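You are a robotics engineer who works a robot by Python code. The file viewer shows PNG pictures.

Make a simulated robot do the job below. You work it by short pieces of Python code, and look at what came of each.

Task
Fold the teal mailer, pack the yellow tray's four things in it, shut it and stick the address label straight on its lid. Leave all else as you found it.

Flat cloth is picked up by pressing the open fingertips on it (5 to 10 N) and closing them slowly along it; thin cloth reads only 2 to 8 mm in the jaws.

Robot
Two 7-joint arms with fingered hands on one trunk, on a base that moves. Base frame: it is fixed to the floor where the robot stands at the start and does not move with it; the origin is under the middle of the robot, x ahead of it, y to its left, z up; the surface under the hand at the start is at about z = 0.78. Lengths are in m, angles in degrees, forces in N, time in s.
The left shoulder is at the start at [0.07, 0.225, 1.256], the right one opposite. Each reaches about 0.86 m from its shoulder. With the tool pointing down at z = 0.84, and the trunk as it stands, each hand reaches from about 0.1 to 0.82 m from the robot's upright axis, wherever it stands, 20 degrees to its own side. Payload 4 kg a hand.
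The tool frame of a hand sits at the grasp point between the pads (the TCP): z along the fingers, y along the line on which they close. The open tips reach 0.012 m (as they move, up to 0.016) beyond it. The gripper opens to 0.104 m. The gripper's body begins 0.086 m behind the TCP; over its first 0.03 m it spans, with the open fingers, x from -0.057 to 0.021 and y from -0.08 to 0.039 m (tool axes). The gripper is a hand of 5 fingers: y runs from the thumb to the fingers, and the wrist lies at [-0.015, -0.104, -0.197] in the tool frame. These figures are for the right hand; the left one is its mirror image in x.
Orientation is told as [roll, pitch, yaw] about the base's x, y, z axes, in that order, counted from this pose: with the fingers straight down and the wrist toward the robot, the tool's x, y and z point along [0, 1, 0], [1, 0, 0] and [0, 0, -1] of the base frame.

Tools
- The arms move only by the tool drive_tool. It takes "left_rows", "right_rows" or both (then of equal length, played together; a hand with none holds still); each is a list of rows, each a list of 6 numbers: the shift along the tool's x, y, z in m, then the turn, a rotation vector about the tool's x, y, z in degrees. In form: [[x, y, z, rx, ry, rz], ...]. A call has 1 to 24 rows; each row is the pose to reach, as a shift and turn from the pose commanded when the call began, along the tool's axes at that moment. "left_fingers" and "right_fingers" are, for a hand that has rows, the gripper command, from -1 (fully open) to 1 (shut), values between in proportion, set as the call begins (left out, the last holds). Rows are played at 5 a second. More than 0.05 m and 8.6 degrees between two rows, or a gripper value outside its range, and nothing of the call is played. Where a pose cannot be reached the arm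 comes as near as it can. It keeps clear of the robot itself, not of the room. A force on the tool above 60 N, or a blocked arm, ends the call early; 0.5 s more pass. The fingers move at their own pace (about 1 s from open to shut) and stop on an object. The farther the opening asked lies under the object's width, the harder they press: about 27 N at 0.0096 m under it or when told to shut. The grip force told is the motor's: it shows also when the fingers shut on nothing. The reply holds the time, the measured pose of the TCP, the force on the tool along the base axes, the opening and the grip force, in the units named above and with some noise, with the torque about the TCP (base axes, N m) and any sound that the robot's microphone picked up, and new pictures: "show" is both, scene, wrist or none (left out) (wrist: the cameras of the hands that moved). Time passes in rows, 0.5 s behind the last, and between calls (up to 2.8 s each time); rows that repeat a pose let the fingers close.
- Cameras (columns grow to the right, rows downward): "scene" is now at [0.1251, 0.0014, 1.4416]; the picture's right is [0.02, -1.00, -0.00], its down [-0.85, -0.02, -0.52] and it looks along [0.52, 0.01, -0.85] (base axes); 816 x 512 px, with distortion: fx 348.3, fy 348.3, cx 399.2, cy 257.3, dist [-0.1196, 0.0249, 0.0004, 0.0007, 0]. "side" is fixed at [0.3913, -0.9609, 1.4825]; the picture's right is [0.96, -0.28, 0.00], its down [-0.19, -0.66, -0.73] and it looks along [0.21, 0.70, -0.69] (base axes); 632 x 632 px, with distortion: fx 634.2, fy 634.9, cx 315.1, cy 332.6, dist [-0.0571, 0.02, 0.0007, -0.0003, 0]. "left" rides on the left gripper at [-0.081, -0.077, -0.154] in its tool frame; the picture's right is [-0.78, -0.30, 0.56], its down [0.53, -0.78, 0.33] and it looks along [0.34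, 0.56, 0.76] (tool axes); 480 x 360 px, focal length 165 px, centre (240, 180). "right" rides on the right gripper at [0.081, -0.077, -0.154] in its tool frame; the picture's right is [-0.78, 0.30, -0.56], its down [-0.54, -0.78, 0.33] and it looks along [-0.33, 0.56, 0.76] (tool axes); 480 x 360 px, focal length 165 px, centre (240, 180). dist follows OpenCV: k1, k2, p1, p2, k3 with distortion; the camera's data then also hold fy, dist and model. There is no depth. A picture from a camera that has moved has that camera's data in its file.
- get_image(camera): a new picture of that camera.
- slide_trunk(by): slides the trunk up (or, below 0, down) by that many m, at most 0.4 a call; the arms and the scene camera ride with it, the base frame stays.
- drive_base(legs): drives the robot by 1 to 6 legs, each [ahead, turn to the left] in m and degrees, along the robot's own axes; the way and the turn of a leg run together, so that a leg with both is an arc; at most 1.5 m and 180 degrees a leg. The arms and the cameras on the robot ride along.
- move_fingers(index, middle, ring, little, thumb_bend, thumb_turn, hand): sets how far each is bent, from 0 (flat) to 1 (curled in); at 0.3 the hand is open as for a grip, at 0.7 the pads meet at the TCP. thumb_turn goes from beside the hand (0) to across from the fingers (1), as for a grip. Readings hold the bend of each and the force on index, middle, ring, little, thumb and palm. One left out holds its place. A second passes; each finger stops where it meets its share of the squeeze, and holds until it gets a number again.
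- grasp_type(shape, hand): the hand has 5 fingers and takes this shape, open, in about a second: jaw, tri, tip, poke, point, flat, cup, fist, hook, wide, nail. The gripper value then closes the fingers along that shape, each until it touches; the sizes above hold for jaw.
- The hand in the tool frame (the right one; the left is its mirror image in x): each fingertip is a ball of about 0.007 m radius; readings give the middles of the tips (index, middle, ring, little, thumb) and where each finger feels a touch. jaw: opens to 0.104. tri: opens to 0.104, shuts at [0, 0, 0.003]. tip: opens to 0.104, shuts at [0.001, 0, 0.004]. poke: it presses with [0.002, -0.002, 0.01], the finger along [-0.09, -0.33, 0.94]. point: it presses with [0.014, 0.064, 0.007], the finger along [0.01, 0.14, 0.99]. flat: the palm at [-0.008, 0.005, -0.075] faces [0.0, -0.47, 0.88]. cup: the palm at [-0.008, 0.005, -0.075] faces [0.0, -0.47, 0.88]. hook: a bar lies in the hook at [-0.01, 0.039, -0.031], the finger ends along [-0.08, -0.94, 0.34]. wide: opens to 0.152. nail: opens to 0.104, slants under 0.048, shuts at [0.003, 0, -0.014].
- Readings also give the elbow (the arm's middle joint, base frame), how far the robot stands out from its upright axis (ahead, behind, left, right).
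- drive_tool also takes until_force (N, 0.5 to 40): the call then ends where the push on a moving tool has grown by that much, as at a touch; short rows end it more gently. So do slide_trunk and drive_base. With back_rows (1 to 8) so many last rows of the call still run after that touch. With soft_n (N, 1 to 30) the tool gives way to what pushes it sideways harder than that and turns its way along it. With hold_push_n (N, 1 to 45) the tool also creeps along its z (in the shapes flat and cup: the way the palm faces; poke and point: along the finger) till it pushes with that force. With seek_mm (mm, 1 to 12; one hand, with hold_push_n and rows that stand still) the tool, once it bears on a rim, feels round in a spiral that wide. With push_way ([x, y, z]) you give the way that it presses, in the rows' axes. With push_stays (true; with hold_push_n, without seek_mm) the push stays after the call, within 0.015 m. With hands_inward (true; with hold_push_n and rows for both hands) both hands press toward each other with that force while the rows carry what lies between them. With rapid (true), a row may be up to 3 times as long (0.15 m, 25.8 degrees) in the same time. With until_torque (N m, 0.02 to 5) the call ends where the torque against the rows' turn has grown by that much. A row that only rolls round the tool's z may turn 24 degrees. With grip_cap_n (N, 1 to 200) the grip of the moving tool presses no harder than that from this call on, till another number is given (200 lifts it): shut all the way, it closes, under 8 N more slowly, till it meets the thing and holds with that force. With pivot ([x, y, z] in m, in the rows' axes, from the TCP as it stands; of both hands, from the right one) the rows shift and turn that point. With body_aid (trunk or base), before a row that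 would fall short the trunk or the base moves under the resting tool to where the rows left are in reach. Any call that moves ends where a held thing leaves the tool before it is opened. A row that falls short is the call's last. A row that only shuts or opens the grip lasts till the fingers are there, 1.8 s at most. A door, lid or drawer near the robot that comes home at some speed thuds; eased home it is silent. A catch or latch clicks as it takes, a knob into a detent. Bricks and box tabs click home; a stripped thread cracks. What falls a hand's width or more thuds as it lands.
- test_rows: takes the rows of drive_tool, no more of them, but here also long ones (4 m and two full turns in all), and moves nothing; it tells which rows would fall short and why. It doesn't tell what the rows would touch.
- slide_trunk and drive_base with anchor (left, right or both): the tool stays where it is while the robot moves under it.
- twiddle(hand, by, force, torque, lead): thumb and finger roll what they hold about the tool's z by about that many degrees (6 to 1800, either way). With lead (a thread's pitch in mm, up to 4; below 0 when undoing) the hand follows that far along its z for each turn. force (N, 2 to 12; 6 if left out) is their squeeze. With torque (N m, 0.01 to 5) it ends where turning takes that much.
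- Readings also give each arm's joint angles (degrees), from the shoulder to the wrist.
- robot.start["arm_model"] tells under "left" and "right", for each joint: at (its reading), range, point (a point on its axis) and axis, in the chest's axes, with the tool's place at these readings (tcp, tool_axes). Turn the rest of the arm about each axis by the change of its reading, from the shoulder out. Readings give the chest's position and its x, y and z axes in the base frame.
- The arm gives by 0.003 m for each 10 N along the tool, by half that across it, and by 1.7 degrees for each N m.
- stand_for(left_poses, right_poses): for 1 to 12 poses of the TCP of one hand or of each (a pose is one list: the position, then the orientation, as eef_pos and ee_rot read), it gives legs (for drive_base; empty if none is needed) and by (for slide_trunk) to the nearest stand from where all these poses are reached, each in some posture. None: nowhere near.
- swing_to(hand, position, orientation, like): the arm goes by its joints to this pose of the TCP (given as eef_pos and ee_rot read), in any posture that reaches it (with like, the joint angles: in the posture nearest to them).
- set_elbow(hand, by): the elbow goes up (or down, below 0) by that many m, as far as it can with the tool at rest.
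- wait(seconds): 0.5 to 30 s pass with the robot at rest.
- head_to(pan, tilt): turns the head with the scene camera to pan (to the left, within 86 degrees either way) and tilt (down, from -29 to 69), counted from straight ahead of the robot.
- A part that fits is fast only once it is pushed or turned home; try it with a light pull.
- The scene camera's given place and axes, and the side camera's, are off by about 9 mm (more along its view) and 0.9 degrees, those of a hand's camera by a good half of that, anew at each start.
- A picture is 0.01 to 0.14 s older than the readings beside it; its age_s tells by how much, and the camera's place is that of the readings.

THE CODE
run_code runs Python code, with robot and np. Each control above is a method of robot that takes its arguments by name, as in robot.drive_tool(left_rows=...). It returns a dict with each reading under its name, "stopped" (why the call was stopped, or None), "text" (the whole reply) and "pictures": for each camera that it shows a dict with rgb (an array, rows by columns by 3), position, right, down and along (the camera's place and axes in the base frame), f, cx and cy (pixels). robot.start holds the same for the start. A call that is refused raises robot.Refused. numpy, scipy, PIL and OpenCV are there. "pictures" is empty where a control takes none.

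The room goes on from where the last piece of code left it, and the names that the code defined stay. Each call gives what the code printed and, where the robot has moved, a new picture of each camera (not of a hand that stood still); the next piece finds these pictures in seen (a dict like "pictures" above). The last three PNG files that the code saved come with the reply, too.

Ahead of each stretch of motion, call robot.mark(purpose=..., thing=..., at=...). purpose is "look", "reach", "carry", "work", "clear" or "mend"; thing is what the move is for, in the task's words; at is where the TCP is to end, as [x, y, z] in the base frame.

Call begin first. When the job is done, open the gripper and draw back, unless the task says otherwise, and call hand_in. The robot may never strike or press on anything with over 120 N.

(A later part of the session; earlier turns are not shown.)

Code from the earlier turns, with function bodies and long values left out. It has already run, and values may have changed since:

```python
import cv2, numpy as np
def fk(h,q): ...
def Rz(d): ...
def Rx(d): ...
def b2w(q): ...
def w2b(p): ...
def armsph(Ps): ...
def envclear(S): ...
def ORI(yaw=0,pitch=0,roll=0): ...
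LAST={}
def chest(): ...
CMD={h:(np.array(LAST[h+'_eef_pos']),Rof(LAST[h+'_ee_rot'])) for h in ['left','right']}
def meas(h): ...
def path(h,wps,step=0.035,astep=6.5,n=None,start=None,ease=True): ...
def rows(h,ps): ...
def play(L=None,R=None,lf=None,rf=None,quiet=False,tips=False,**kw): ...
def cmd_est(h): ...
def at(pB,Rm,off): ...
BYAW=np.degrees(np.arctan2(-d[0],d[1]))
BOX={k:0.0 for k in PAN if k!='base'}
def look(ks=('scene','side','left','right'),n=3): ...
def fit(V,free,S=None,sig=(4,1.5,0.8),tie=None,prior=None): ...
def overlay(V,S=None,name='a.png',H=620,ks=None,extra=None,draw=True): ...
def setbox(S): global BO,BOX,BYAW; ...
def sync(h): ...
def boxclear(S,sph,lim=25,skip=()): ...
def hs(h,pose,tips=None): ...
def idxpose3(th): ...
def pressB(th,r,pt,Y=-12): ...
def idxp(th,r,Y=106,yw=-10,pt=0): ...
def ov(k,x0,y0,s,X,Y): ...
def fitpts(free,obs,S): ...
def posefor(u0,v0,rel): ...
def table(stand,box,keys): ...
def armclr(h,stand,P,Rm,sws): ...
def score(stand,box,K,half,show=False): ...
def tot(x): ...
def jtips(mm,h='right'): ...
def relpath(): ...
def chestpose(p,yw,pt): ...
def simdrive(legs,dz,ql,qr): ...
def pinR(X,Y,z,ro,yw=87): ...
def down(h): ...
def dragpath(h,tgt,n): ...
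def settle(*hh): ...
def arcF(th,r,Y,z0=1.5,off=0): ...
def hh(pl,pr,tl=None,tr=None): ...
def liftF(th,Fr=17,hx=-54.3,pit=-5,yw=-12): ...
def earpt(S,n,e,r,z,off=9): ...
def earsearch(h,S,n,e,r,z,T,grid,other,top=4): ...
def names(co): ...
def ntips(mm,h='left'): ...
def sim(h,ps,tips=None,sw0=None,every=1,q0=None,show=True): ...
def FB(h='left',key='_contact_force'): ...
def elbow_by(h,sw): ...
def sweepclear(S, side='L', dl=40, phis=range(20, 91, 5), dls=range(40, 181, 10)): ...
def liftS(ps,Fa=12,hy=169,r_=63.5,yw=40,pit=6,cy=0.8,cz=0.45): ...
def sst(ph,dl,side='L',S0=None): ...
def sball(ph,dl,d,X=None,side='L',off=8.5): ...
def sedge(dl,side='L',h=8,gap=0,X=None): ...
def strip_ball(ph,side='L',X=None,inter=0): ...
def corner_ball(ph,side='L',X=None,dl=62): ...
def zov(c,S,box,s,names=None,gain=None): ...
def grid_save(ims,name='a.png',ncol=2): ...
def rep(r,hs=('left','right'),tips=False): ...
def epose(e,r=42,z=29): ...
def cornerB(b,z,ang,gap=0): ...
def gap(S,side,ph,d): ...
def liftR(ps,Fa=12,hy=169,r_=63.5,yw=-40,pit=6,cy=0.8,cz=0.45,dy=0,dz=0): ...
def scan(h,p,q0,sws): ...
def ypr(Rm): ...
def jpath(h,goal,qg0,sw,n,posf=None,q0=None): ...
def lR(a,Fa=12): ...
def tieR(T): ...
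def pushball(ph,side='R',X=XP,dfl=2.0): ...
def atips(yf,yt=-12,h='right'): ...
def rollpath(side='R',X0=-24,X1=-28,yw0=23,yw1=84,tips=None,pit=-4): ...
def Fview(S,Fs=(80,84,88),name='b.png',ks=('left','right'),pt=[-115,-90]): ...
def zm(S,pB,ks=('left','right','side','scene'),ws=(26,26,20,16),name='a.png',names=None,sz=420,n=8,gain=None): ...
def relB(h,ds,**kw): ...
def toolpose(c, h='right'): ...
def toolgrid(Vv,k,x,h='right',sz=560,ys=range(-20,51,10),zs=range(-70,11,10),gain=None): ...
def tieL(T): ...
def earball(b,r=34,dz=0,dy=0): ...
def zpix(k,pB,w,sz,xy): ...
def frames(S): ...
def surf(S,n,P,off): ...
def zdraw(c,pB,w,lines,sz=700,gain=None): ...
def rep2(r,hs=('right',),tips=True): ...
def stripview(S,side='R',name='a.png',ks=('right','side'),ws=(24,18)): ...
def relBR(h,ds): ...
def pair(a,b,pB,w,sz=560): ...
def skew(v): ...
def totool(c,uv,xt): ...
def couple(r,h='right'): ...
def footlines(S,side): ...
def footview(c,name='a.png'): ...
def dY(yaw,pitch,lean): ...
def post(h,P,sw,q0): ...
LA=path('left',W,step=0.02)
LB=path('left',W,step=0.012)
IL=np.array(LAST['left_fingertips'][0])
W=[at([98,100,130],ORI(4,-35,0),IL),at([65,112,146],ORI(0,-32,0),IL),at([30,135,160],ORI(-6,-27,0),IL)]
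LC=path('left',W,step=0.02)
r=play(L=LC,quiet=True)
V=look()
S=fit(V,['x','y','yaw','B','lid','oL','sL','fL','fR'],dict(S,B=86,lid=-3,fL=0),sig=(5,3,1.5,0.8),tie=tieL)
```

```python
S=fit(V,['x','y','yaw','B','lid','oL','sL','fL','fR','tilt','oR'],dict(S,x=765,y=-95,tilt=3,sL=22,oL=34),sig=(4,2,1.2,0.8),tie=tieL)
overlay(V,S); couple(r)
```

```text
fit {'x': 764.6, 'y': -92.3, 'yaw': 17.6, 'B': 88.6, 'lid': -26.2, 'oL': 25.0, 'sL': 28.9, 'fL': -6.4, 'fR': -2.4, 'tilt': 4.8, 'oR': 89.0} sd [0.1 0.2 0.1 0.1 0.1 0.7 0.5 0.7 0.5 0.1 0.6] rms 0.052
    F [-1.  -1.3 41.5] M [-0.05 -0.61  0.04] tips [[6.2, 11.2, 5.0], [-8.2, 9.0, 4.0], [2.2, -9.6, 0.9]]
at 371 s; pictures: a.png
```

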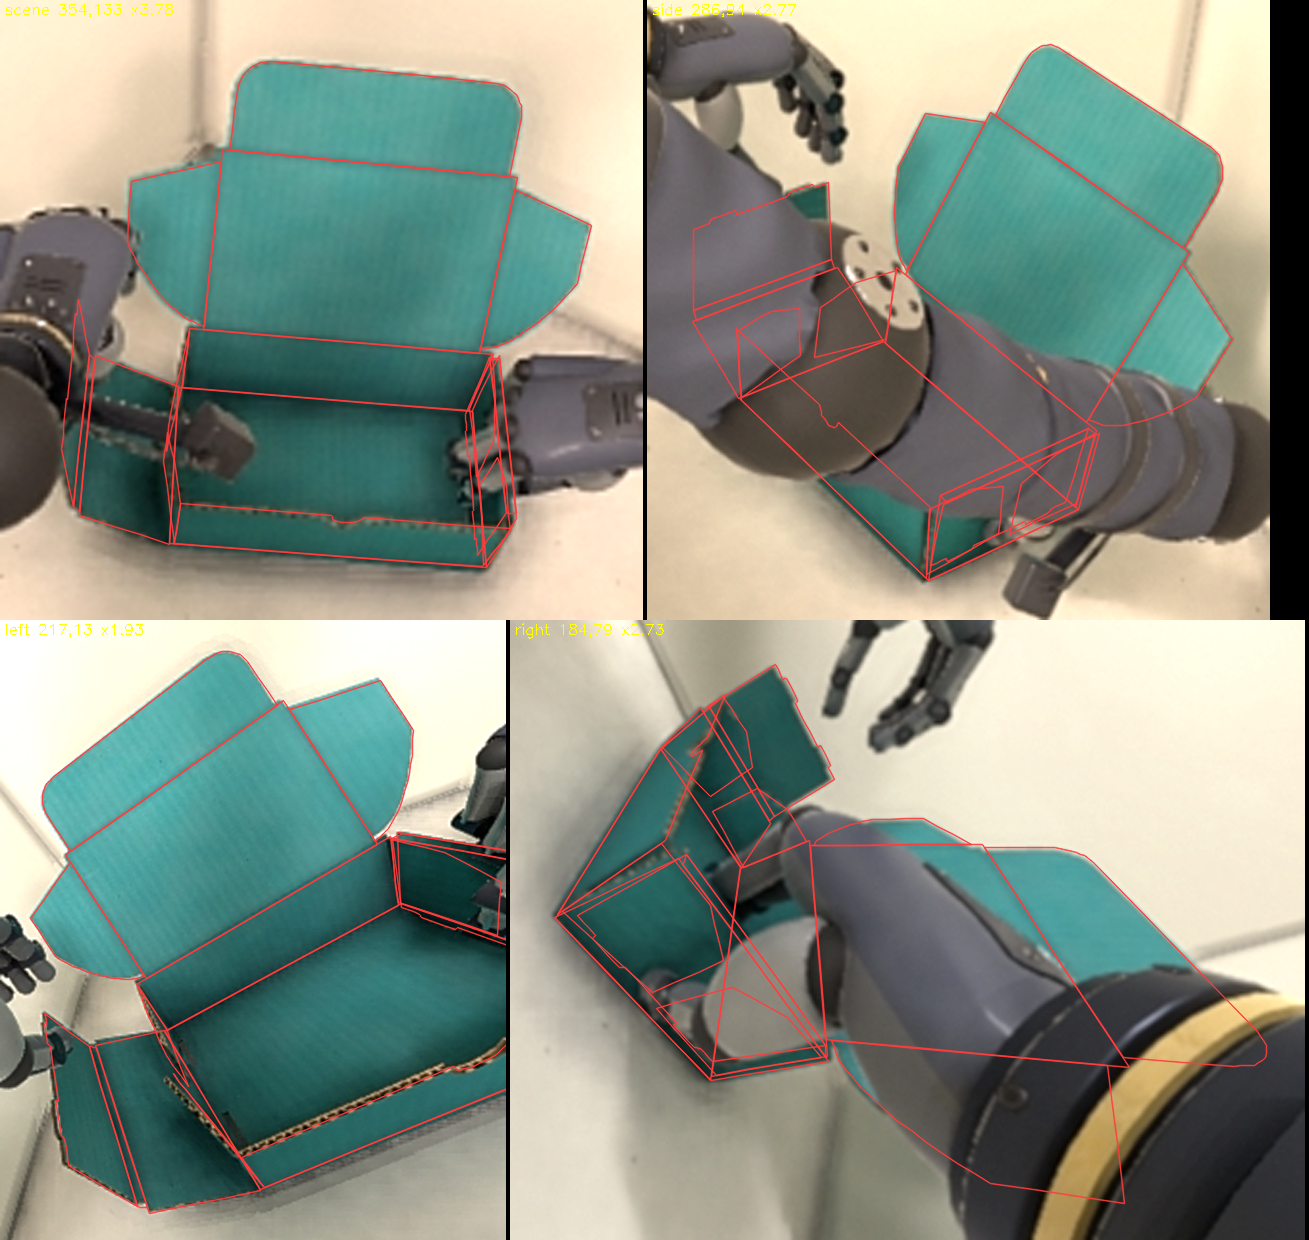

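```python
setbox(dict(S,tilt=0))
TH=np.array([[6.5,36,4],[-11,36,4],[-25.7,-8,-63],[-36,-10,-67.5],[0,-35,3]])/1000
pr=meas('right'); print(np.round(w2b(pr[0]),1),ypr(pr[1]))
QH=ORI(68,0,0)
st=(pr[0]+Rz(BYAW)@np.array([0,2.5,1])/1000,Rz(BYAW)@Rx(-5)@Rz(-BYAW)@pr[1])
W=[(b2w([-17,-99,62]),ORI(92,-10,-11)),(b2w([-13,-84,92]),ORI(84,-5,-6)),(b2w([-7,-44,86]),ORI(74,0,-1)),(b2w([-5,-35,50]),QH),(b2w([-5,-35,18]),QH)]
RA=path('right',W,start=st,step=0.028)
for p in RA: print(np.round(w2b(p[0])),boxclear(BOX,hs('right',p,TH),lim=12),hh(meas('left'),p,None,TH)[0])
o=sim('right',RA,TH,every=3)
print([ (dl,boxclear(sst(90,dl,'L'),hs('right',RA[-1],TH),lim=40,skip=('base','F','B','lid','oR','iR','sR','eFR','eBR'))) for dl in (75,90,105,120)])
```

```text
[ -16.6 -102.7   28. ] [ 99.5 -19.  -16.8]
[ -17. -100.   46.] {} 187
[-17. -99.  62.] {} 181
[-15. -93.  83.] {} 168
[-12. -81.  92.] {} 152
[ -9. -57.  89.] {'sR': (11, 'thtip'), 'iR': (11, 'thtip')} 128
[ -6. -42.  83.] {} 116
[ -5. -35.  57.] {} 120
[ -5. -35.  37.] {} 124
[ -5. -35.  18.] {'base': (4, 'idxtip'), 'B': (11, 'lit'), 'lid': (11, 'lit')} 130
   0 [ -17. -100.   46.] e0.000 q [43, 31, -64, 48, 119, -55, -114] sw73 arm ('back', 77) hand ('back', 77)
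   3 [-12. -81.  92.] e0.000 q [52, 35, -75, 65, 106, -46, -76] sw80 arm ('back', 99) hand ('back', 99)
   6 [ -5. -35.  57.] e0.000 q [53, 27, -82, 59, 98, -38, -53] sw81 arm ('board', 123) hand ('back', 130)
   8 [ -5. -35.  18.] e0.000 q [50, 23, -80, 50, 101, -37, -61] sw79 arm ('board', 101) hand ('back', 131)
[(75, {'iL': (26, 'idx')}), (90, {'iL': (19, 'idx')}), (105, {'iL': (16, 'idx')}), (120, {'iL': (25, 'idx')})]
at 371 s; pictures: none, as the robot has not moved
```

```python
robot.mark(purpose='clear',thing='teal mailer: right wall',at=list(map(float,st[0])))
CMD['right']=meas('right')
r=robot.drive_tool(right_rows=relBR('right',[(1.5,.5,6,-1,0,0),(3.2,1.3,12,-2.5,0,0),(4.5,2,17,-4,0,0),(5,2.5,19,-5,0,0)])); rep2(r)
r=robot.move_fingers(index=0.49,middle=0.49,thumb_bend=0.5,hand='right'); rep2(r); print(np.round(np.array(LAST['right_fingertips'])*1000,1).tolist())
V=look()
S=fit(V,['x','y','yaw','B','lid','oL','sL','tilt','oR'],dict(S,tilt=0.5),sig=(4,2,1.2,0.8),tie=tieL)
overlay(V,S)
```

```text
t 372.2 stopped None
  right B [ -16.4 -102.1   28.4] rot [-14.7, -13.6, 116.4] FB [-1.67  1.37  8.4 ] w 0.0056 ff [7.0, 8.7, 16.3, 0.1, 10.3, 0.1] q [42.7, 27.3, -61.1, 40.9, 120.0, -59.8, -121.9] sw 72 ('back', 68)
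    touch [[0.006, 0.0068, 0.0036], [-0.0093, 0.0068, 0.0034], [-0.0274, 0.0093, -0.0315], None, [0.0008, -0.003, 0.0016]]
    tips B [[-23.0, -90.5, 24.8], [-8.5, -90.5, 29.5], [-4.0, -124.0, 92.7], [5.9, -125.4, 98.8], [-17.2, -110.4, 25.4]]
  EXTRA ["right joints allow a turn about the tool's z of: [100.0, -30.0]"]
    bend [0.65, 0.68, 1.0, 1.0, 0.66, 1.0] touch B [[-22.4, -95.1, 25.1], [-7.7, -93.8, 29.1], [1.9, -99.0, 67.0], None, [-16.4, -104.6, 26.0]]
t 373.5 stopped None
  right B [ -17.3 -102.1   27.3] rot [-14.2, -13.5, 116.4] FB [-0.62  1.03  7.9 ] w 0.0458 ff [0.0, 0.0, 9.3, 0.0, 0.0, 0.0] q [42.9, 27.2, -61.4, 40.7, 119.8, -59.9, -121.5] sw 72 ('back', 68)
    touch [None, None, [-0.027, 0.0087, -0.0332], None, None]
    tips B [[-27.1, -70.0, 27.7], [-14.4, -68.9, 33.6], [-7.4, -123.4, 92.8], [4.7, -126.6, 96.9], [-13.2, -129.2, 18.1]]
    bend [0.5, 0.5, 1.0, 1.0, 0.51, 1.0] touch B [None, None, [0.6, -99.9, 67.1], None, None]
[[6.4, 32.4, 6.0], [-7.4, 32.9, 3.3], [-23.3, -6.7, -65.3], [-35.6, -10.6, -67.4], [0.7, -28.8, 2.5]]
fit {'x': 765.0, 'y': -91.8, 'yaw': 17.8, 'B': 88.9, 'lid': -26.8, 'oL': 24.4, 'sL': 29.7, 'tilt': 0.7, 'oR': 89.5} sd [0.1 0.2 0.1 0.1 0.1 0.6 0.4 0.1 0.7] rms 0.056
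at 374 s; pictures: scene, right, left, side, a.png
```

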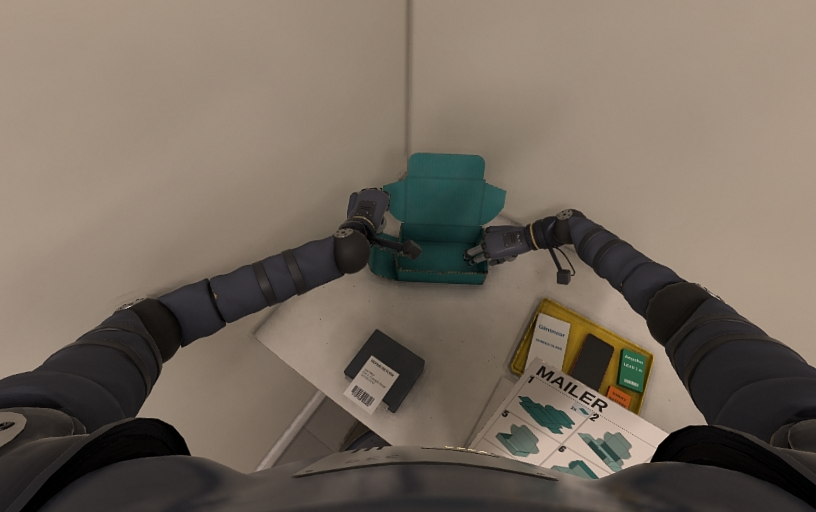

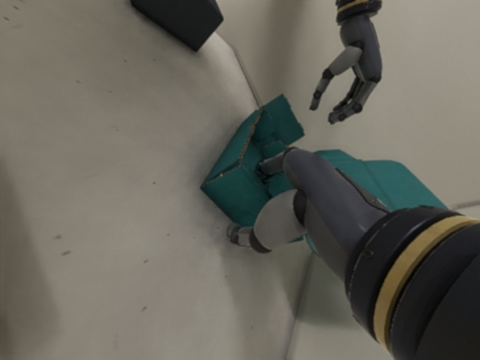

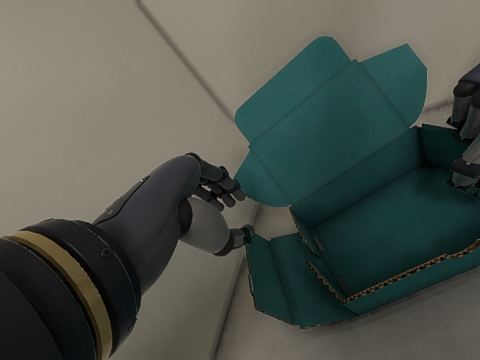

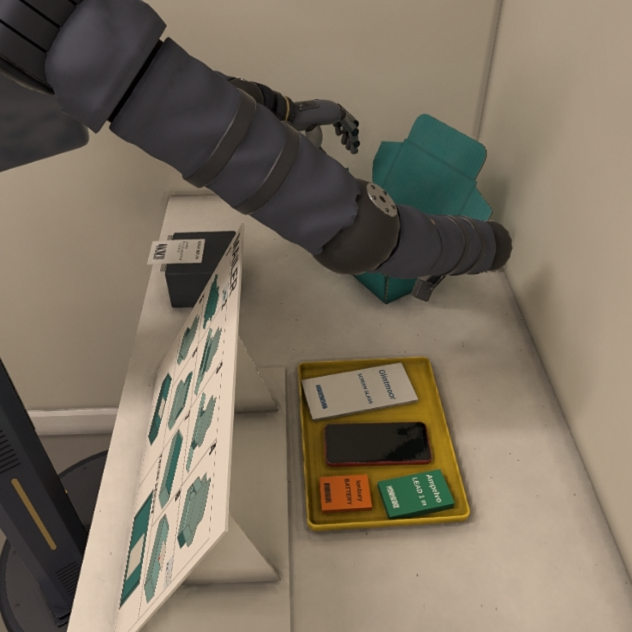

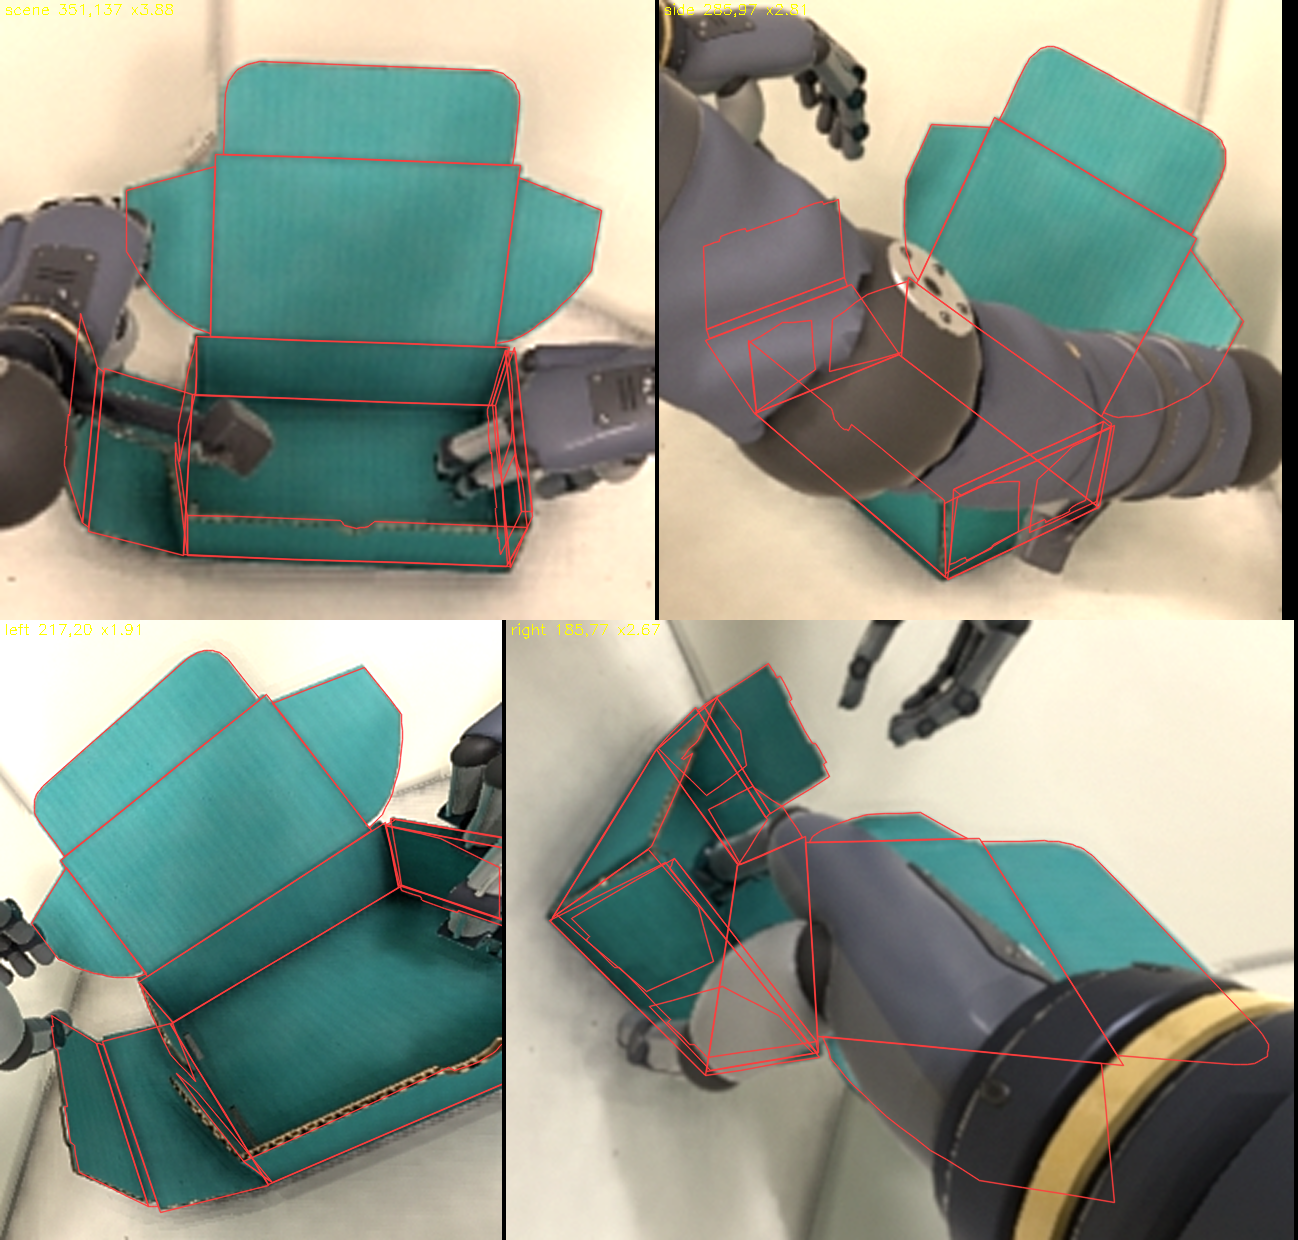

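```python
setbox(dict(S,tilt=0)); CMD['right']=cmd_est('right'); TH=np.array(LAST['right_fingertips'])
QH=ORI(68,-2,0)
W=[(b2w([-17,-101,62]),ORI(94,-10,-11)),(b2w([-13,-86,92]),ORI(85,-5,-6)),(b2w([-7,-46,86]),ORI(74,-2,-1)),(b2w([-5,-37,50]),QH),(b2w([-5,-37,18]),QH)]
RA=path('right',W,step=0.028)
print([min([v[0] for v in boxclear(BOX,hs('right',p,TH),lim=30).values()]+[30]) for p in RA])
robot.mark(purpose='reach',thing='teal mailer: floor, to hold it down',at=list(map(float,b2w([-5,-37,13]))))
r=play(R=RA,quiet=True)
r=robot.drive_tool(right_rows=relB('right',[(0,0,-2),(-.7,0,-4),(-1.5,0,-5),(-2,0,-5),(-2,0,-5)]),hold_push_n=16,push_stays=True); rep2(r)
CMD['right']=cmd_est('right')
V=look()
S=fit(V,['x','y','yaw','B','lid','oL','sL','oR'],dict(BOX),sig=(3,1.5,0.8),tie=tieL)
overlay(V,S)
```

```text
[17, 17, 14, 14, 13, 20, 21, 18, 4]
t 377.2 stopped None
  right B [ -6.1 -38.6  14.2] rot [0.2, -1.2, 85.6] FB [-1.43 -1.85 14.8 ] w 0.0536 ff [0.2, 0.0, 0.1, 0.0, 14.8, 0.0] q [48.0, 23.5, -76.6, 50.6, 100.2, -37.3, -62.8] sw 77 ('board', 96)
    touch [None, None, None, None, [0.003, -0.0368, 0.0098]]
    tips B [[1.1, -4.4, 11.3], [16.9, -11.8, 12.2], [12.6, -58.6, 76.9], [23.7, -62.3, 81.5], [-17.6, -69.8, 12.0]]
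  EXTRA ["right joints allow a turn about the tool's z of: [10.0, -30.0]"]
    bend [0.49, 0.49, 1.0, 1.0, 0.5, 1.0] touch B [None, None, None, None, [-22.8, -71.4, 3.6]]
fit {'x': 765.5, 'y': -92.6, 'yaw': 17.2, 'B': 87.7, 'lid': -24.6, 'oL': 26.1, 'sL': 28.6, 'oR': 88.3} sd [0.1 0.1 0.1 0.1 0.1 0.4 0.3 0.2] rms 0.064
at 377 s; pictures: scene, right, side, a.png
```

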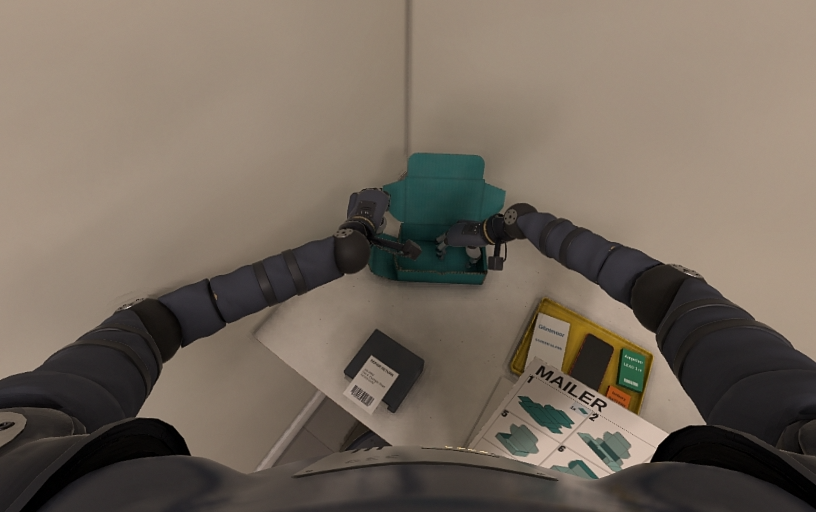

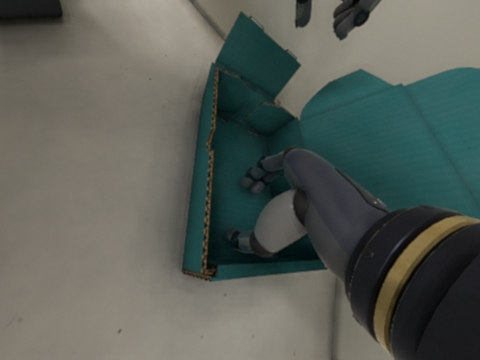

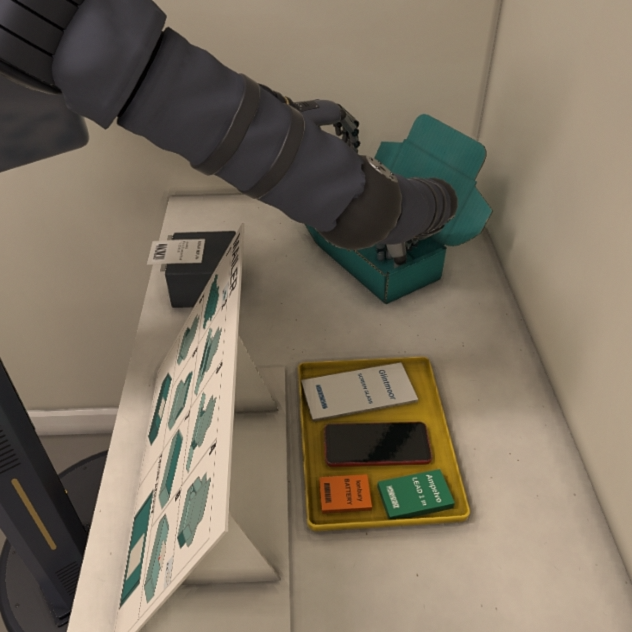

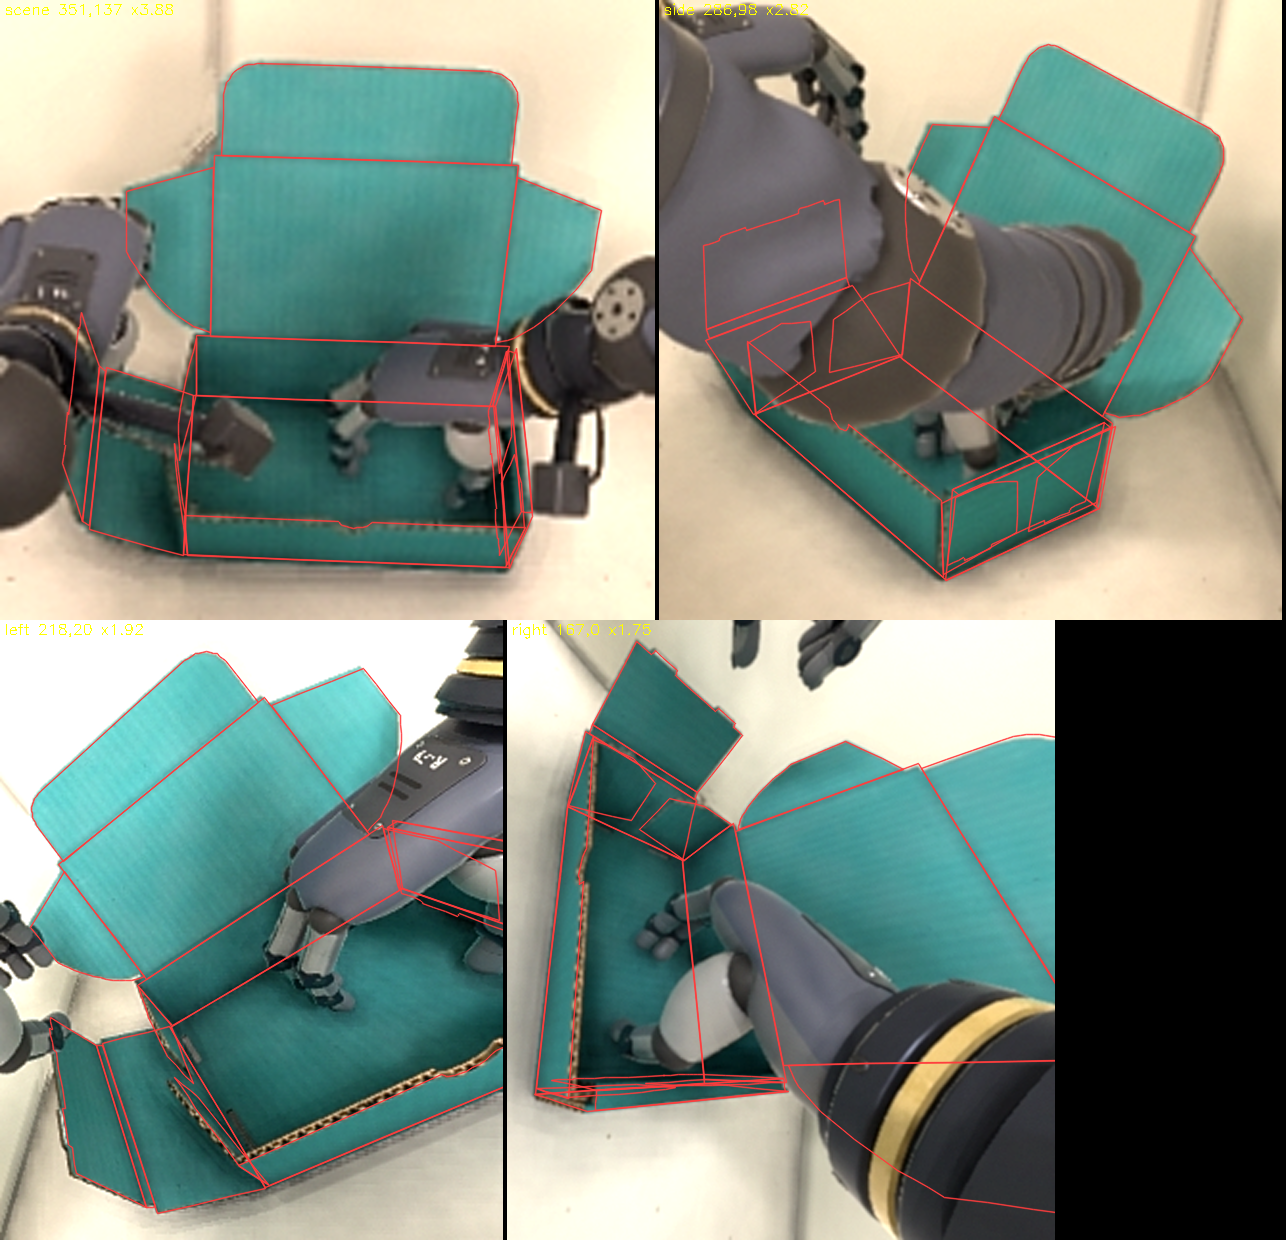

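```python
setbox(S)
robot.mark(purpose='work',thing='teal mailer: floor, to hold it down',at=list(map(float,meas('right')[0])))
r=robot.drive_tool(right_rows=[[0,0,0,-1.2,0,0],[0,0,0,-2.5,0,0],[0,0,0,-2.5,0,0],[0,0,0,-2.5,0,0]],hold_push_n=22,push_stays=True); rep2(r); print(ypr(meas('right')[1])); CMD['right']=cmd_est('right')
TAl=np.array([[-8,37.5,3.8],[11,38,3],[25.7,-8,-63],[36,-10,-67.5],[0,-12,3]])/1000; IAl=TAl[0]
cp_,Rc_=chest()
for yw,pt in ((-35,0),(-45,5),(-55,10)):
    P=at([-25,197,75],ORI(yw,pt,0),IAl); print(yw,pt,np.round(w2b(P[0])),{k:int(v*1000) for k,v in envclear(hs('left',P,TAl)).items()})
    q=[22,11,-18,72,-132,50,119]
    for sw in (-10,5,20,35):
        q,e,s_,a=post('left',P,sw,q); print('   sw',round(s_),'e%.3f'%e,np.round(q).astype(int).tolist(),a)
```

```text
t 378.4 stopped None
  right B [ -3.7 -37.7  16. ] rot [0.0, -3.2, 85.5] FB [-0.98 -3.15 19.  ] w 0.054 ff [0.0, 0.0, 0.0, 0.0, 19.6, 0.1] q [47.0, 23.7, -74.6, 50.4, 102.0, -37.2, -65.8] sw 76 ('board', 92)
    touch [None, None, None, None, [0.004, -0.0383, 0.011]]
    tips B [[3.3, -2.7, 13.8], [20.3, -8.9, 13.4], [14.2, -59.4, 78.3], [25.2, -63.1, 83.0], [-16.4, -68.8, 12.3]]
  EXTRA ["right joints allow a turn about the tool's z of: [10.0, -20.0]"]
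    bend [0.49, 0.49, 1.0, 1.0, 0.5, 1.0] touch B [None, None, None, None, [-21.3, -71.1, 2.9]]
[68.3 -3.2  0. ]
-35 0 [-51. 225.  79.] {'wall': 20, 'back': 317, 'board': 330, 'disp': 164}
   sw -10 e0.000 [13, -7, 7, 87, -162, 73, 134] {'wall': 20, 'back': 442, 'board': 295, 'disp': 138}
   sw 5 e0.000 [12, 3, -4, 87, -155, 69, 144] {'wall': 20, 'back': 442, 'board': 344, 'disp': 152}
   sw 20 e0.000 [14, 13, -15, 87, -149, 64, 155] {'wall': 20, 'back': 442, 'board': 384, 'disp': 177}
   sw 35 e0.000 [18, 23, -27, 87, -143, 58, 165] {'wall': 20, 'back': 442, 'board': 406, 'disp': 205}
-45 5 [-46. 229.  82.] {'wall': 0, 'back': 311, 'board': 349, 'disp': 180}
   sw -10 e0.000 [19, -6, 8, 82, -163, 80, 126] {'wall': 0, 'back': 417, 'board': 299, 'disp': 145}
   sw 5 e0.000 [18, 3, -4, 82, -154, 77, 135] {'wall': 0, 'back': 417, 'board': 347, 'disp': 159}
   sw 20 e0.000 [20, 13, -15, 82, -145, 71, 144] {'wall': 0, 'back': 417, 'board': 390, 'disp': 186}
   sw 35 e0.000 [23, 21, -28, 82, -137, 65, 153] {'wall': 0, 'back': 417, 'board': 417, 'disp': 217}
-55 10 [-39. 231.  85.] {'wall': -11, 'back': 306, 'board': 364, 'disp': 189}
   sw -10 e0.006 [24, -6, 8, 75, -164, 86, 118] {'wall': -11, 'back': 389, 'board': 304, 'disp': 153}
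   sw 5 e0.000 [24, 3, -4, 75, -154, 83, 127] {'wall': -11, 'back': 389, 'board': 348, 'disp': 167}
   sw 20 e0.000 [26, 12, -17, 75, -144, 78, 135] {'wall': -11, 'back': 389, 'board': 392, 'disp': 193}
   sw 35 e0.000 [29, 20, -30, 75, -134, 72, 143] {'wall': -11, 'back': 389, 'board': 421, 'disp': 226}
at 378 s; pictures: scene, side
```

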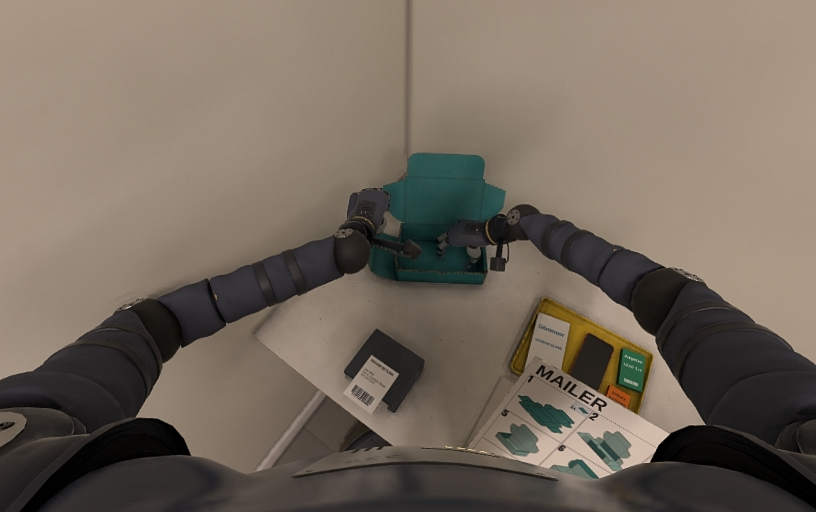

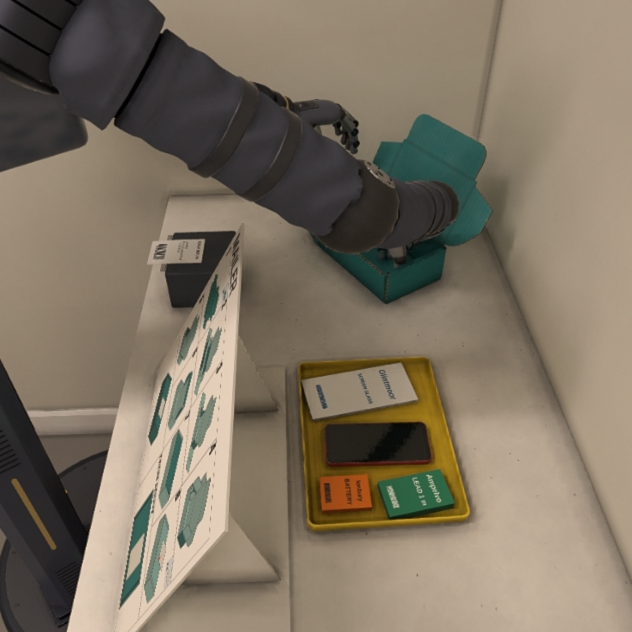

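```python
p0,Q0=CMD['right']; Q1=Q0@Rx(5.2)
print(ypr(Q1))
ps=[(p0,Q0@Rx(2.6)),(p0,Q1),(p0,Q1)]
for f in (0.08,0.25,0.5,0.75,0.92,1,1): ps.append((p0+Rz(BYAW)@np.array([-32,-42,0])/1000*f,Rz(6*f)@Q1))
o=sim('right',ps,every=3)
robot.mark(purpose='carry',thing='teal mailer, away from the wall',at=list(map(float,ps[-1][0])))
r=robot.drive_tool(right_rows=rows('right',ps),hold_push_n=20,push_stays=True); rep2(r); print(ypr(meas('right')[1])); CMD['right']=cmd_est('right')
V=look()
d=Rz(BYAW)@np.array([-34,-40,0])
S=fit(V,['x','y','yaw','B','lid','oL','sL'],dict(BOX,x=BOX['x']+d[0],y=BOX['y']+d[1],yaw=BOX['yaw']+5),sig=(6,3,1.5,0.8),tie=tieL)
overlay(V,S)
```

```text
[68.3  2.   0. ]
   0 [ -4. -37.  10.] e0.000 q [48, 22, -77, 48, 100, -38, -63] sw76 arm ('board', 94) hand ('back', 128)
   3 [ -6. -40.  10.] e0.000 q [50, 22, -79, 49, 98, -38, -60] sw78 arm ('board', 99) hand ('back', 129)
   6 [-28. -69.  10.] e0.000 q [48, 28, -78, 55, 99, -40, -64] sw80 arm ('board', 102) hand ('back', 126)
   9 [-36. -79.  10.] e0.000 q [47, 29, -78, 57, 100, -41, -66] sw81 arm ('board', 103) hand ('back', 125)
t 380.7 stopped None
  right B [-33.7 -73.6  15.4] rot [-0.6, -0.9, 91.4] FB [ 3.07  4.49 20.8 ] w 0.05 ff [0.1, 17.4, 0.0, 0.0, 3.5, 0.0] q [45.4, 30.2, -74.8, 57.9, 100.7, -40.2, -68.7] sw 79 ('board', 99)
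    touch [None, [-0.0076, 0.0407, 0.0128], None, None, [0.0004, -0.0342, 0.0118]]
    tips B [[-30.1, -38.3, 12.0], [-12.1, -36.7, 11.2], [-13.6, -90.8, 78.5], [-2.2, -93.2, 83.2], [-40.3, -103.4, 12.4]]
  EXTRA ["right joints allow a turn about the tool's z of: [10.0, -40.0]"]
    bend [0.49, 0.44, 1.0, 1.0, 0.52, 1.0] touch B [None, [-15.1, -36.4, 3.3], None, None, [-43.2, -106.2, 3.1]]
[74.2 -0.9 -0.6]
fit {'x': 744.8, 'y': -126.3, 'yaw': 23.3, 'B': 86.9, 'lid': -23.3, 'oL': 26.9, 'sL': 28.8} sd [0.1 0.1 0.  0.1 0.1 0.3 0.2] rms 0.066
at 381 s; pictures: scene, right, side, a.png
```

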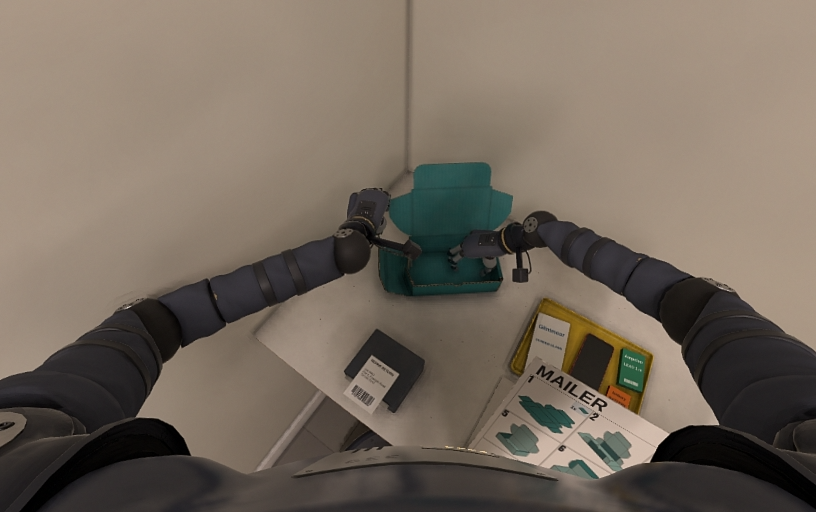

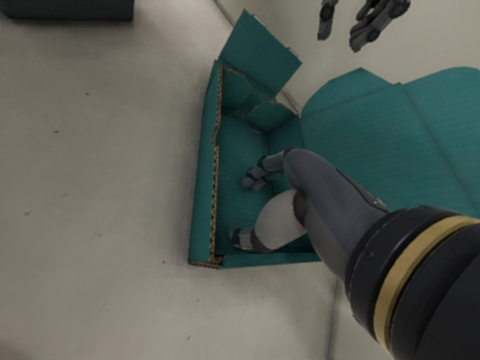

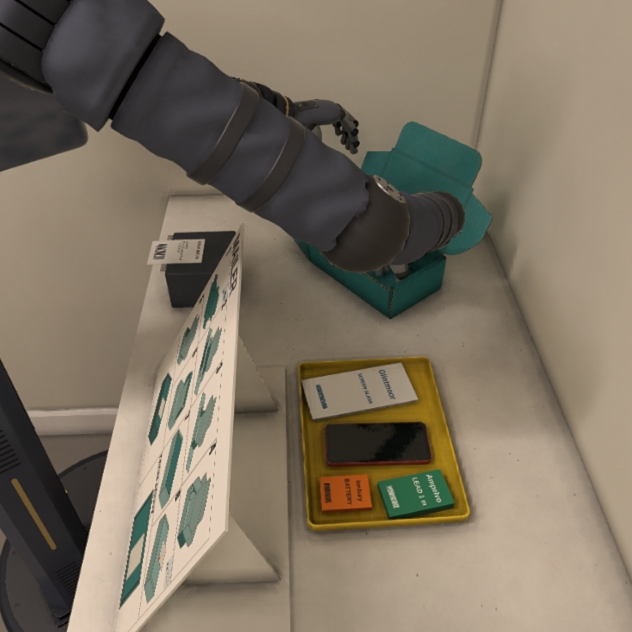

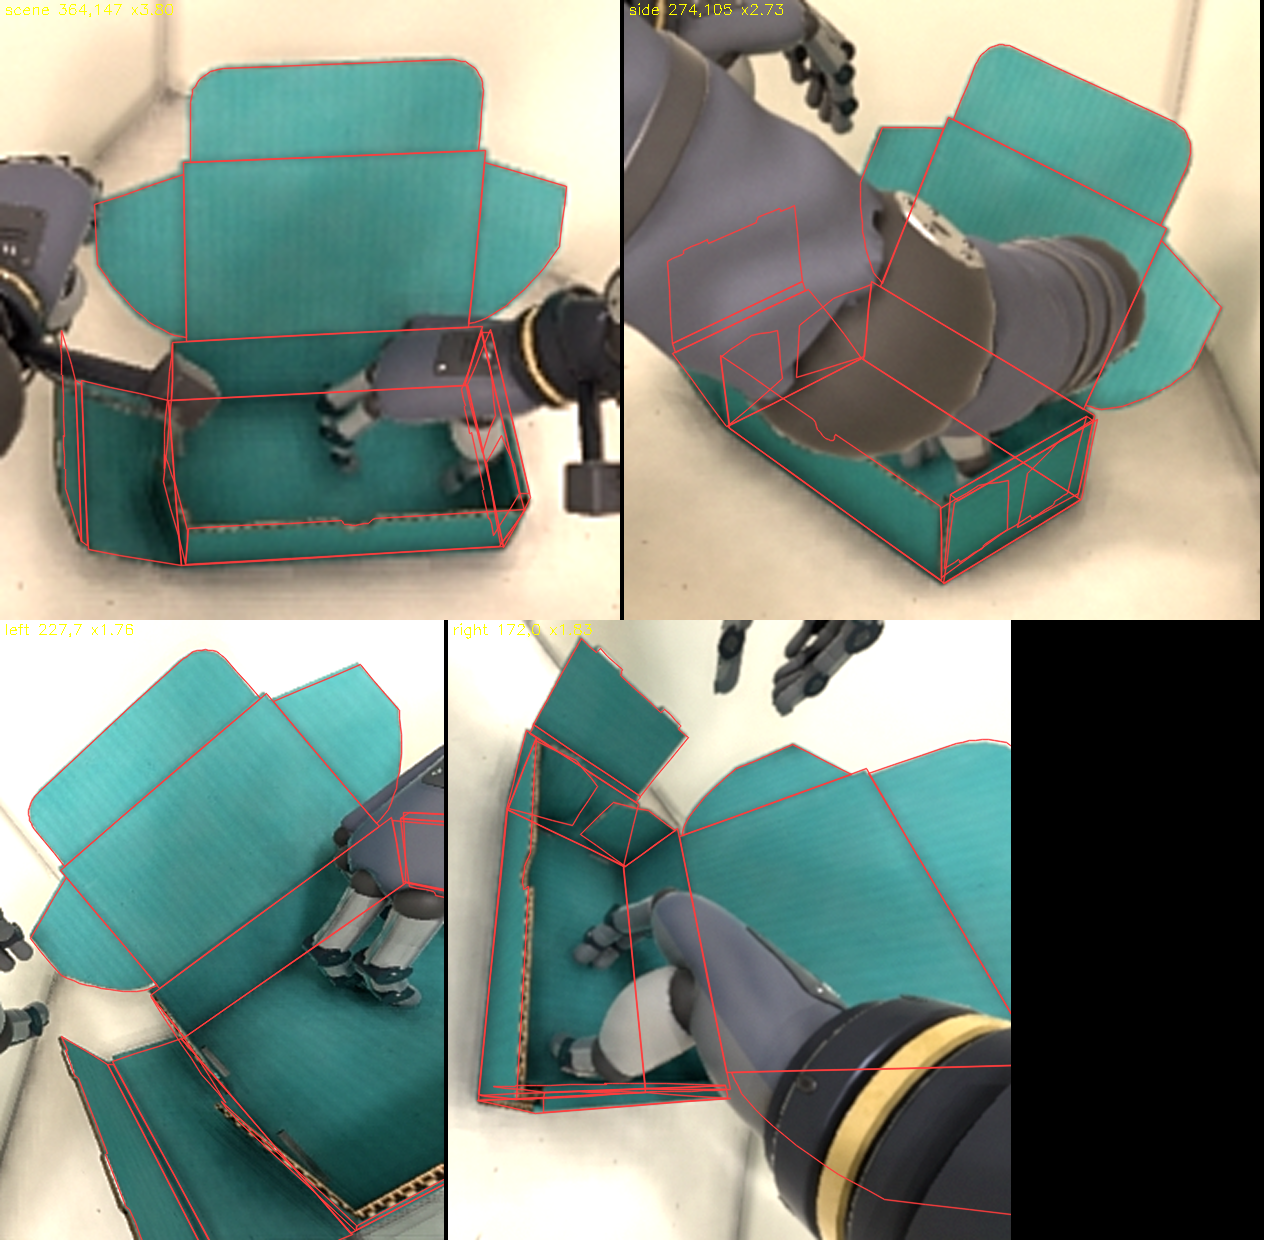

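```python
setbox(S); cp_,Rc_=chest()
def leftplan(T,yw0=-52):
    I_=T[0]; out=[]
    pre=at([-27,192,72],ORI(yw0,4,0),I_)
    out.append((27,57,at([-27,184,56],ORI(yw0,4,0),I_)))
    seq=[(27,57,8,12.5),(31,57,7,8.5),(40,58,7,8.3),(50,60,7,8.2),(60,61,7,8.2),(70,63,7,8.2),(80,64,7,8.2),(87,65,8,8.2),(91,67,10,8.3),(91,72,16,8.6),(91,79,22,9),(90,87,27,9.3),(90,95,30,9.5),(90,102,31,9.5),(90,108,32,9.5)]
    for i,(ph,dl,d,off) in enumerate(seq):
        f=i/(len(seq)-1); out.append((ph,dl,at(sball(ph,dl,d,-27-4*f,'L',off=off),ORI(yw0+(-72-yw0)*min(1,f*1.3),4-12.5*f,0),I_)))
    return pre,out
for yw0 in (-45,-55):
    pre,LP=leftplan(TAl,yw0)
    fin=[(b2w([-22,y,z]),ORI(-72,-8.5,0)) for y,z in ((99.5,55),(99.5,45),(100,37))]
    for sw in (0,15):
        q,e,s_,a=post('left',pre,sw,[14,13,-15,87,31,-64,-25])
        o=sim('left',[pre]+[p for _,_,p in LP]+fin,TAl,q0=q,show=False)
        print(yw0,sw,np.round(q).astype(int).tolist(),'->',np.round(o[-1][1]).astype(int).tolist(),'sw',[int(x[2]) for x in o[::4]],'arm',{k:min(x[3][k] for x in o) for k in o[0][3]},'hand',{k:min(x[4][k] for x in o) for k in o[0][4]})
pre,LP=leftplan(TAl,-50)
for ph,dl,p in LP: print(ph,dl,np.round(w2b(p[0]+p[1]@IAl)),np.round(w2b(p[0]+p[1]@TAl[4])),boxclear(sst(ph,dl,'L'),hs('left',p,TAl),lim=8),hh(p,meas('right'),TAl)[0])
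qg,e,s_,a=post('left',pre,8,[14,13,-15,87,31,-64,-25]); qa=np.array(LAST['left_joint angles'],float)
for f in np.linspace(0,1,9):
    tt,T_,Ps,_=fk('left',qa+(qg-qa)*f); P=(Rc_@tt+cp_,Rc_@T_)
    print(np.round(w2b(P[0])),np.round(ypr(P[1])),min({k:int(v*1000) for k,v in envclear(armsph(Ps@Rc_.T+cp_)).items()}.items(),key=lambda x:x[1]),min({k:int(v*1000) for k,v in envclear(hs('left',P)).items()}.items(),key=lambda x:x[1]),boxclear(BOX,hs('left',P),lim=20))
```

```text
-45 0 [6, -1, -6, 96, 19, -75, -35] -> [18, -4, -13, 68, 41, -63, -66] sw [0, 0, 0, 0, 0] arm {'wall': 69, 'back': 368, 'board': 289, 'disp': 125} hand {'wall': 69, 'back': 255, 'board': 251, 'disp': 94}
-45 15 [8, 10, -16, 96, 25, -71, -24] -> [20, 3, -24, 68, 49, -57, -59] sw [15, 14, 14, 15, 14] arm {'wall': 69, 'back': 368, 'board': 312, 'disp': 133} hand {'wall': 69, 'back': 255, 'board': 251, 'disp': 94}
-55 0 [9, -1, -4, 92, 24, -79, -47] -> [17, -7, -9, 68, 38, -64, -68] sw [0, -1, -3, -3, -4] arm {'wall': 48, 'back': 368, 'board': 280, 'disp': 123} hand {'wall': 48, 'back': 255, 'board': 255, 'disp': 94}
-55 15 [11, 10, -15, 92, 32, -73, -37] -> [19, 0, -20, 68, 46, -59, -62] sw [15, 13, 11, 10, 9] arm {'wall': 48, 'back': 368, 'board': 305, 'disp': 130} hand {'wall': 48, 'back': 255, 'board': 255, 'disp': 94}
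27 57 [-27. 184.  56.] [-53. 227.  60.] {'iL': (-8, 'idx')} 159
27 57 [-27. 176.  43.] [-53. 219.  47.] {'sL': (7, 'idxtip'), 'iL': (-9, 'idx')} 149
31 57 [-27. 169.  47.] [-51. 213.  50.] {'sL': (3, 'idxtip'), 'iL': (-8, 'idx')} 144
40 58 [-28. 161.  57.] [-50. 206.  60.] {'sL': (3, 'idxtip'), 'iL': (-8, 'idx')} 138
50 60 [-28. 150.  66.] [-49. 196.  68.] {'sL': (3, 'idxtip'), 'iL': (0, 'idxtip')} 131
60 61 [-28. 138.  74.] [-47. 184.  75.] {'sL': (3, 'idxtip'), 'iL': (0, 'idxtip')} 121
70 63 [-28. 124.  79.] [-46. 171.  79.] {'sL': (3, 'idxtip'), 'iL': (0, 'idxtip')} 110
80 64 [-29. 110.  81.] [-45. 158.  81.] {'sL': (3, 'idxtip'), 'iL': (0, 'idxtip')} 98
87 65 [-29.  99.  82.] [-43. 148.  81.] {'sL': (3, 'idxtip'), 'iL': (0, 'idxtip')} 88
91 67 [-29.  92.  82.] [-42. 140.  80.] {'sL': (4, 'midtip'), 'iL': (0, 'idxtip')} 81
91 72 [-30.  85.  84.] [-40. 134.  81.] {'sL': (7, 'midtip'), 'iL': (1, 'idxtip')} 76
91 79 [-30.  77.  83.] [-39. 126.  80.] {'iL': (1, 'idxtip')} 69
90 87 [-30.  72.  81.] [-38. 121.  77.] {'iL': (1, 'idxtip')} 64
90 95 [-30.  67.  77.] [-38. 116.  72.] {'eFL': (5, 'thtip'), 'oL': (6, 'thtip'), 'sL': (6, 'thtip'), 'iL': (1, 'idxtip')} 59
90 102 [-31.  65.  72.] [-38. 114.  67.] {'eFL': (1, 'thtip'), 'oL': (3, 'thtip'), 'sL': (3, 'thtip'), 'iL': (1, 'midtip')} 57
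90 108 [-31.  64.  68.] [-39. 113.  62.] {'eFL': (-1, 'thtip'), 'oL': (2, 'thtip'), 'sL': (2, 'thtip'), 'iL': (1, 'midtip')} 55
[ 60. 161. 151.] [-12. -26.   0.] ('wall', 12) ('wall', 67) {}
[ 57. 164. 149.] [-15. -22.   4.] ('wall', 29) ('wall', 68) {}
[ 51. 169. 144.] [-17. -16.   7.] ('wall', 48) ('wall', 68) {}
[ 41. 176. 137.] [-21. -11.   9.] ('wall', 67) ('wall', 68) {}
[ 29. 185. 127.] [-25.  -5.   9.] ('wall', 86) ('wall', 69) {'iL': (17, 'idxtip')}
[ 13. 194. 116.] [-30.  -0.   8.] ('wall', 107) ('wall', 71) {'iL': (7, 'idxtip')}
[ -4. 204. 104.] [-36.   3.   6.] ('wall', 92) ('wall', 73) {'iL': (9, 'idx')}
[-24. 215.  92.] [-43.   5.   3.] ('wall', 75) ('wall', 73) {'iL': (11, 'idx')}
[-45. 226.  78.] [-50.   4.   0.] ('wall', 58) ('wall', 59) {'iL': (11, 'idx')}
at 381 s; pictures: none, as the robot has not moved
```

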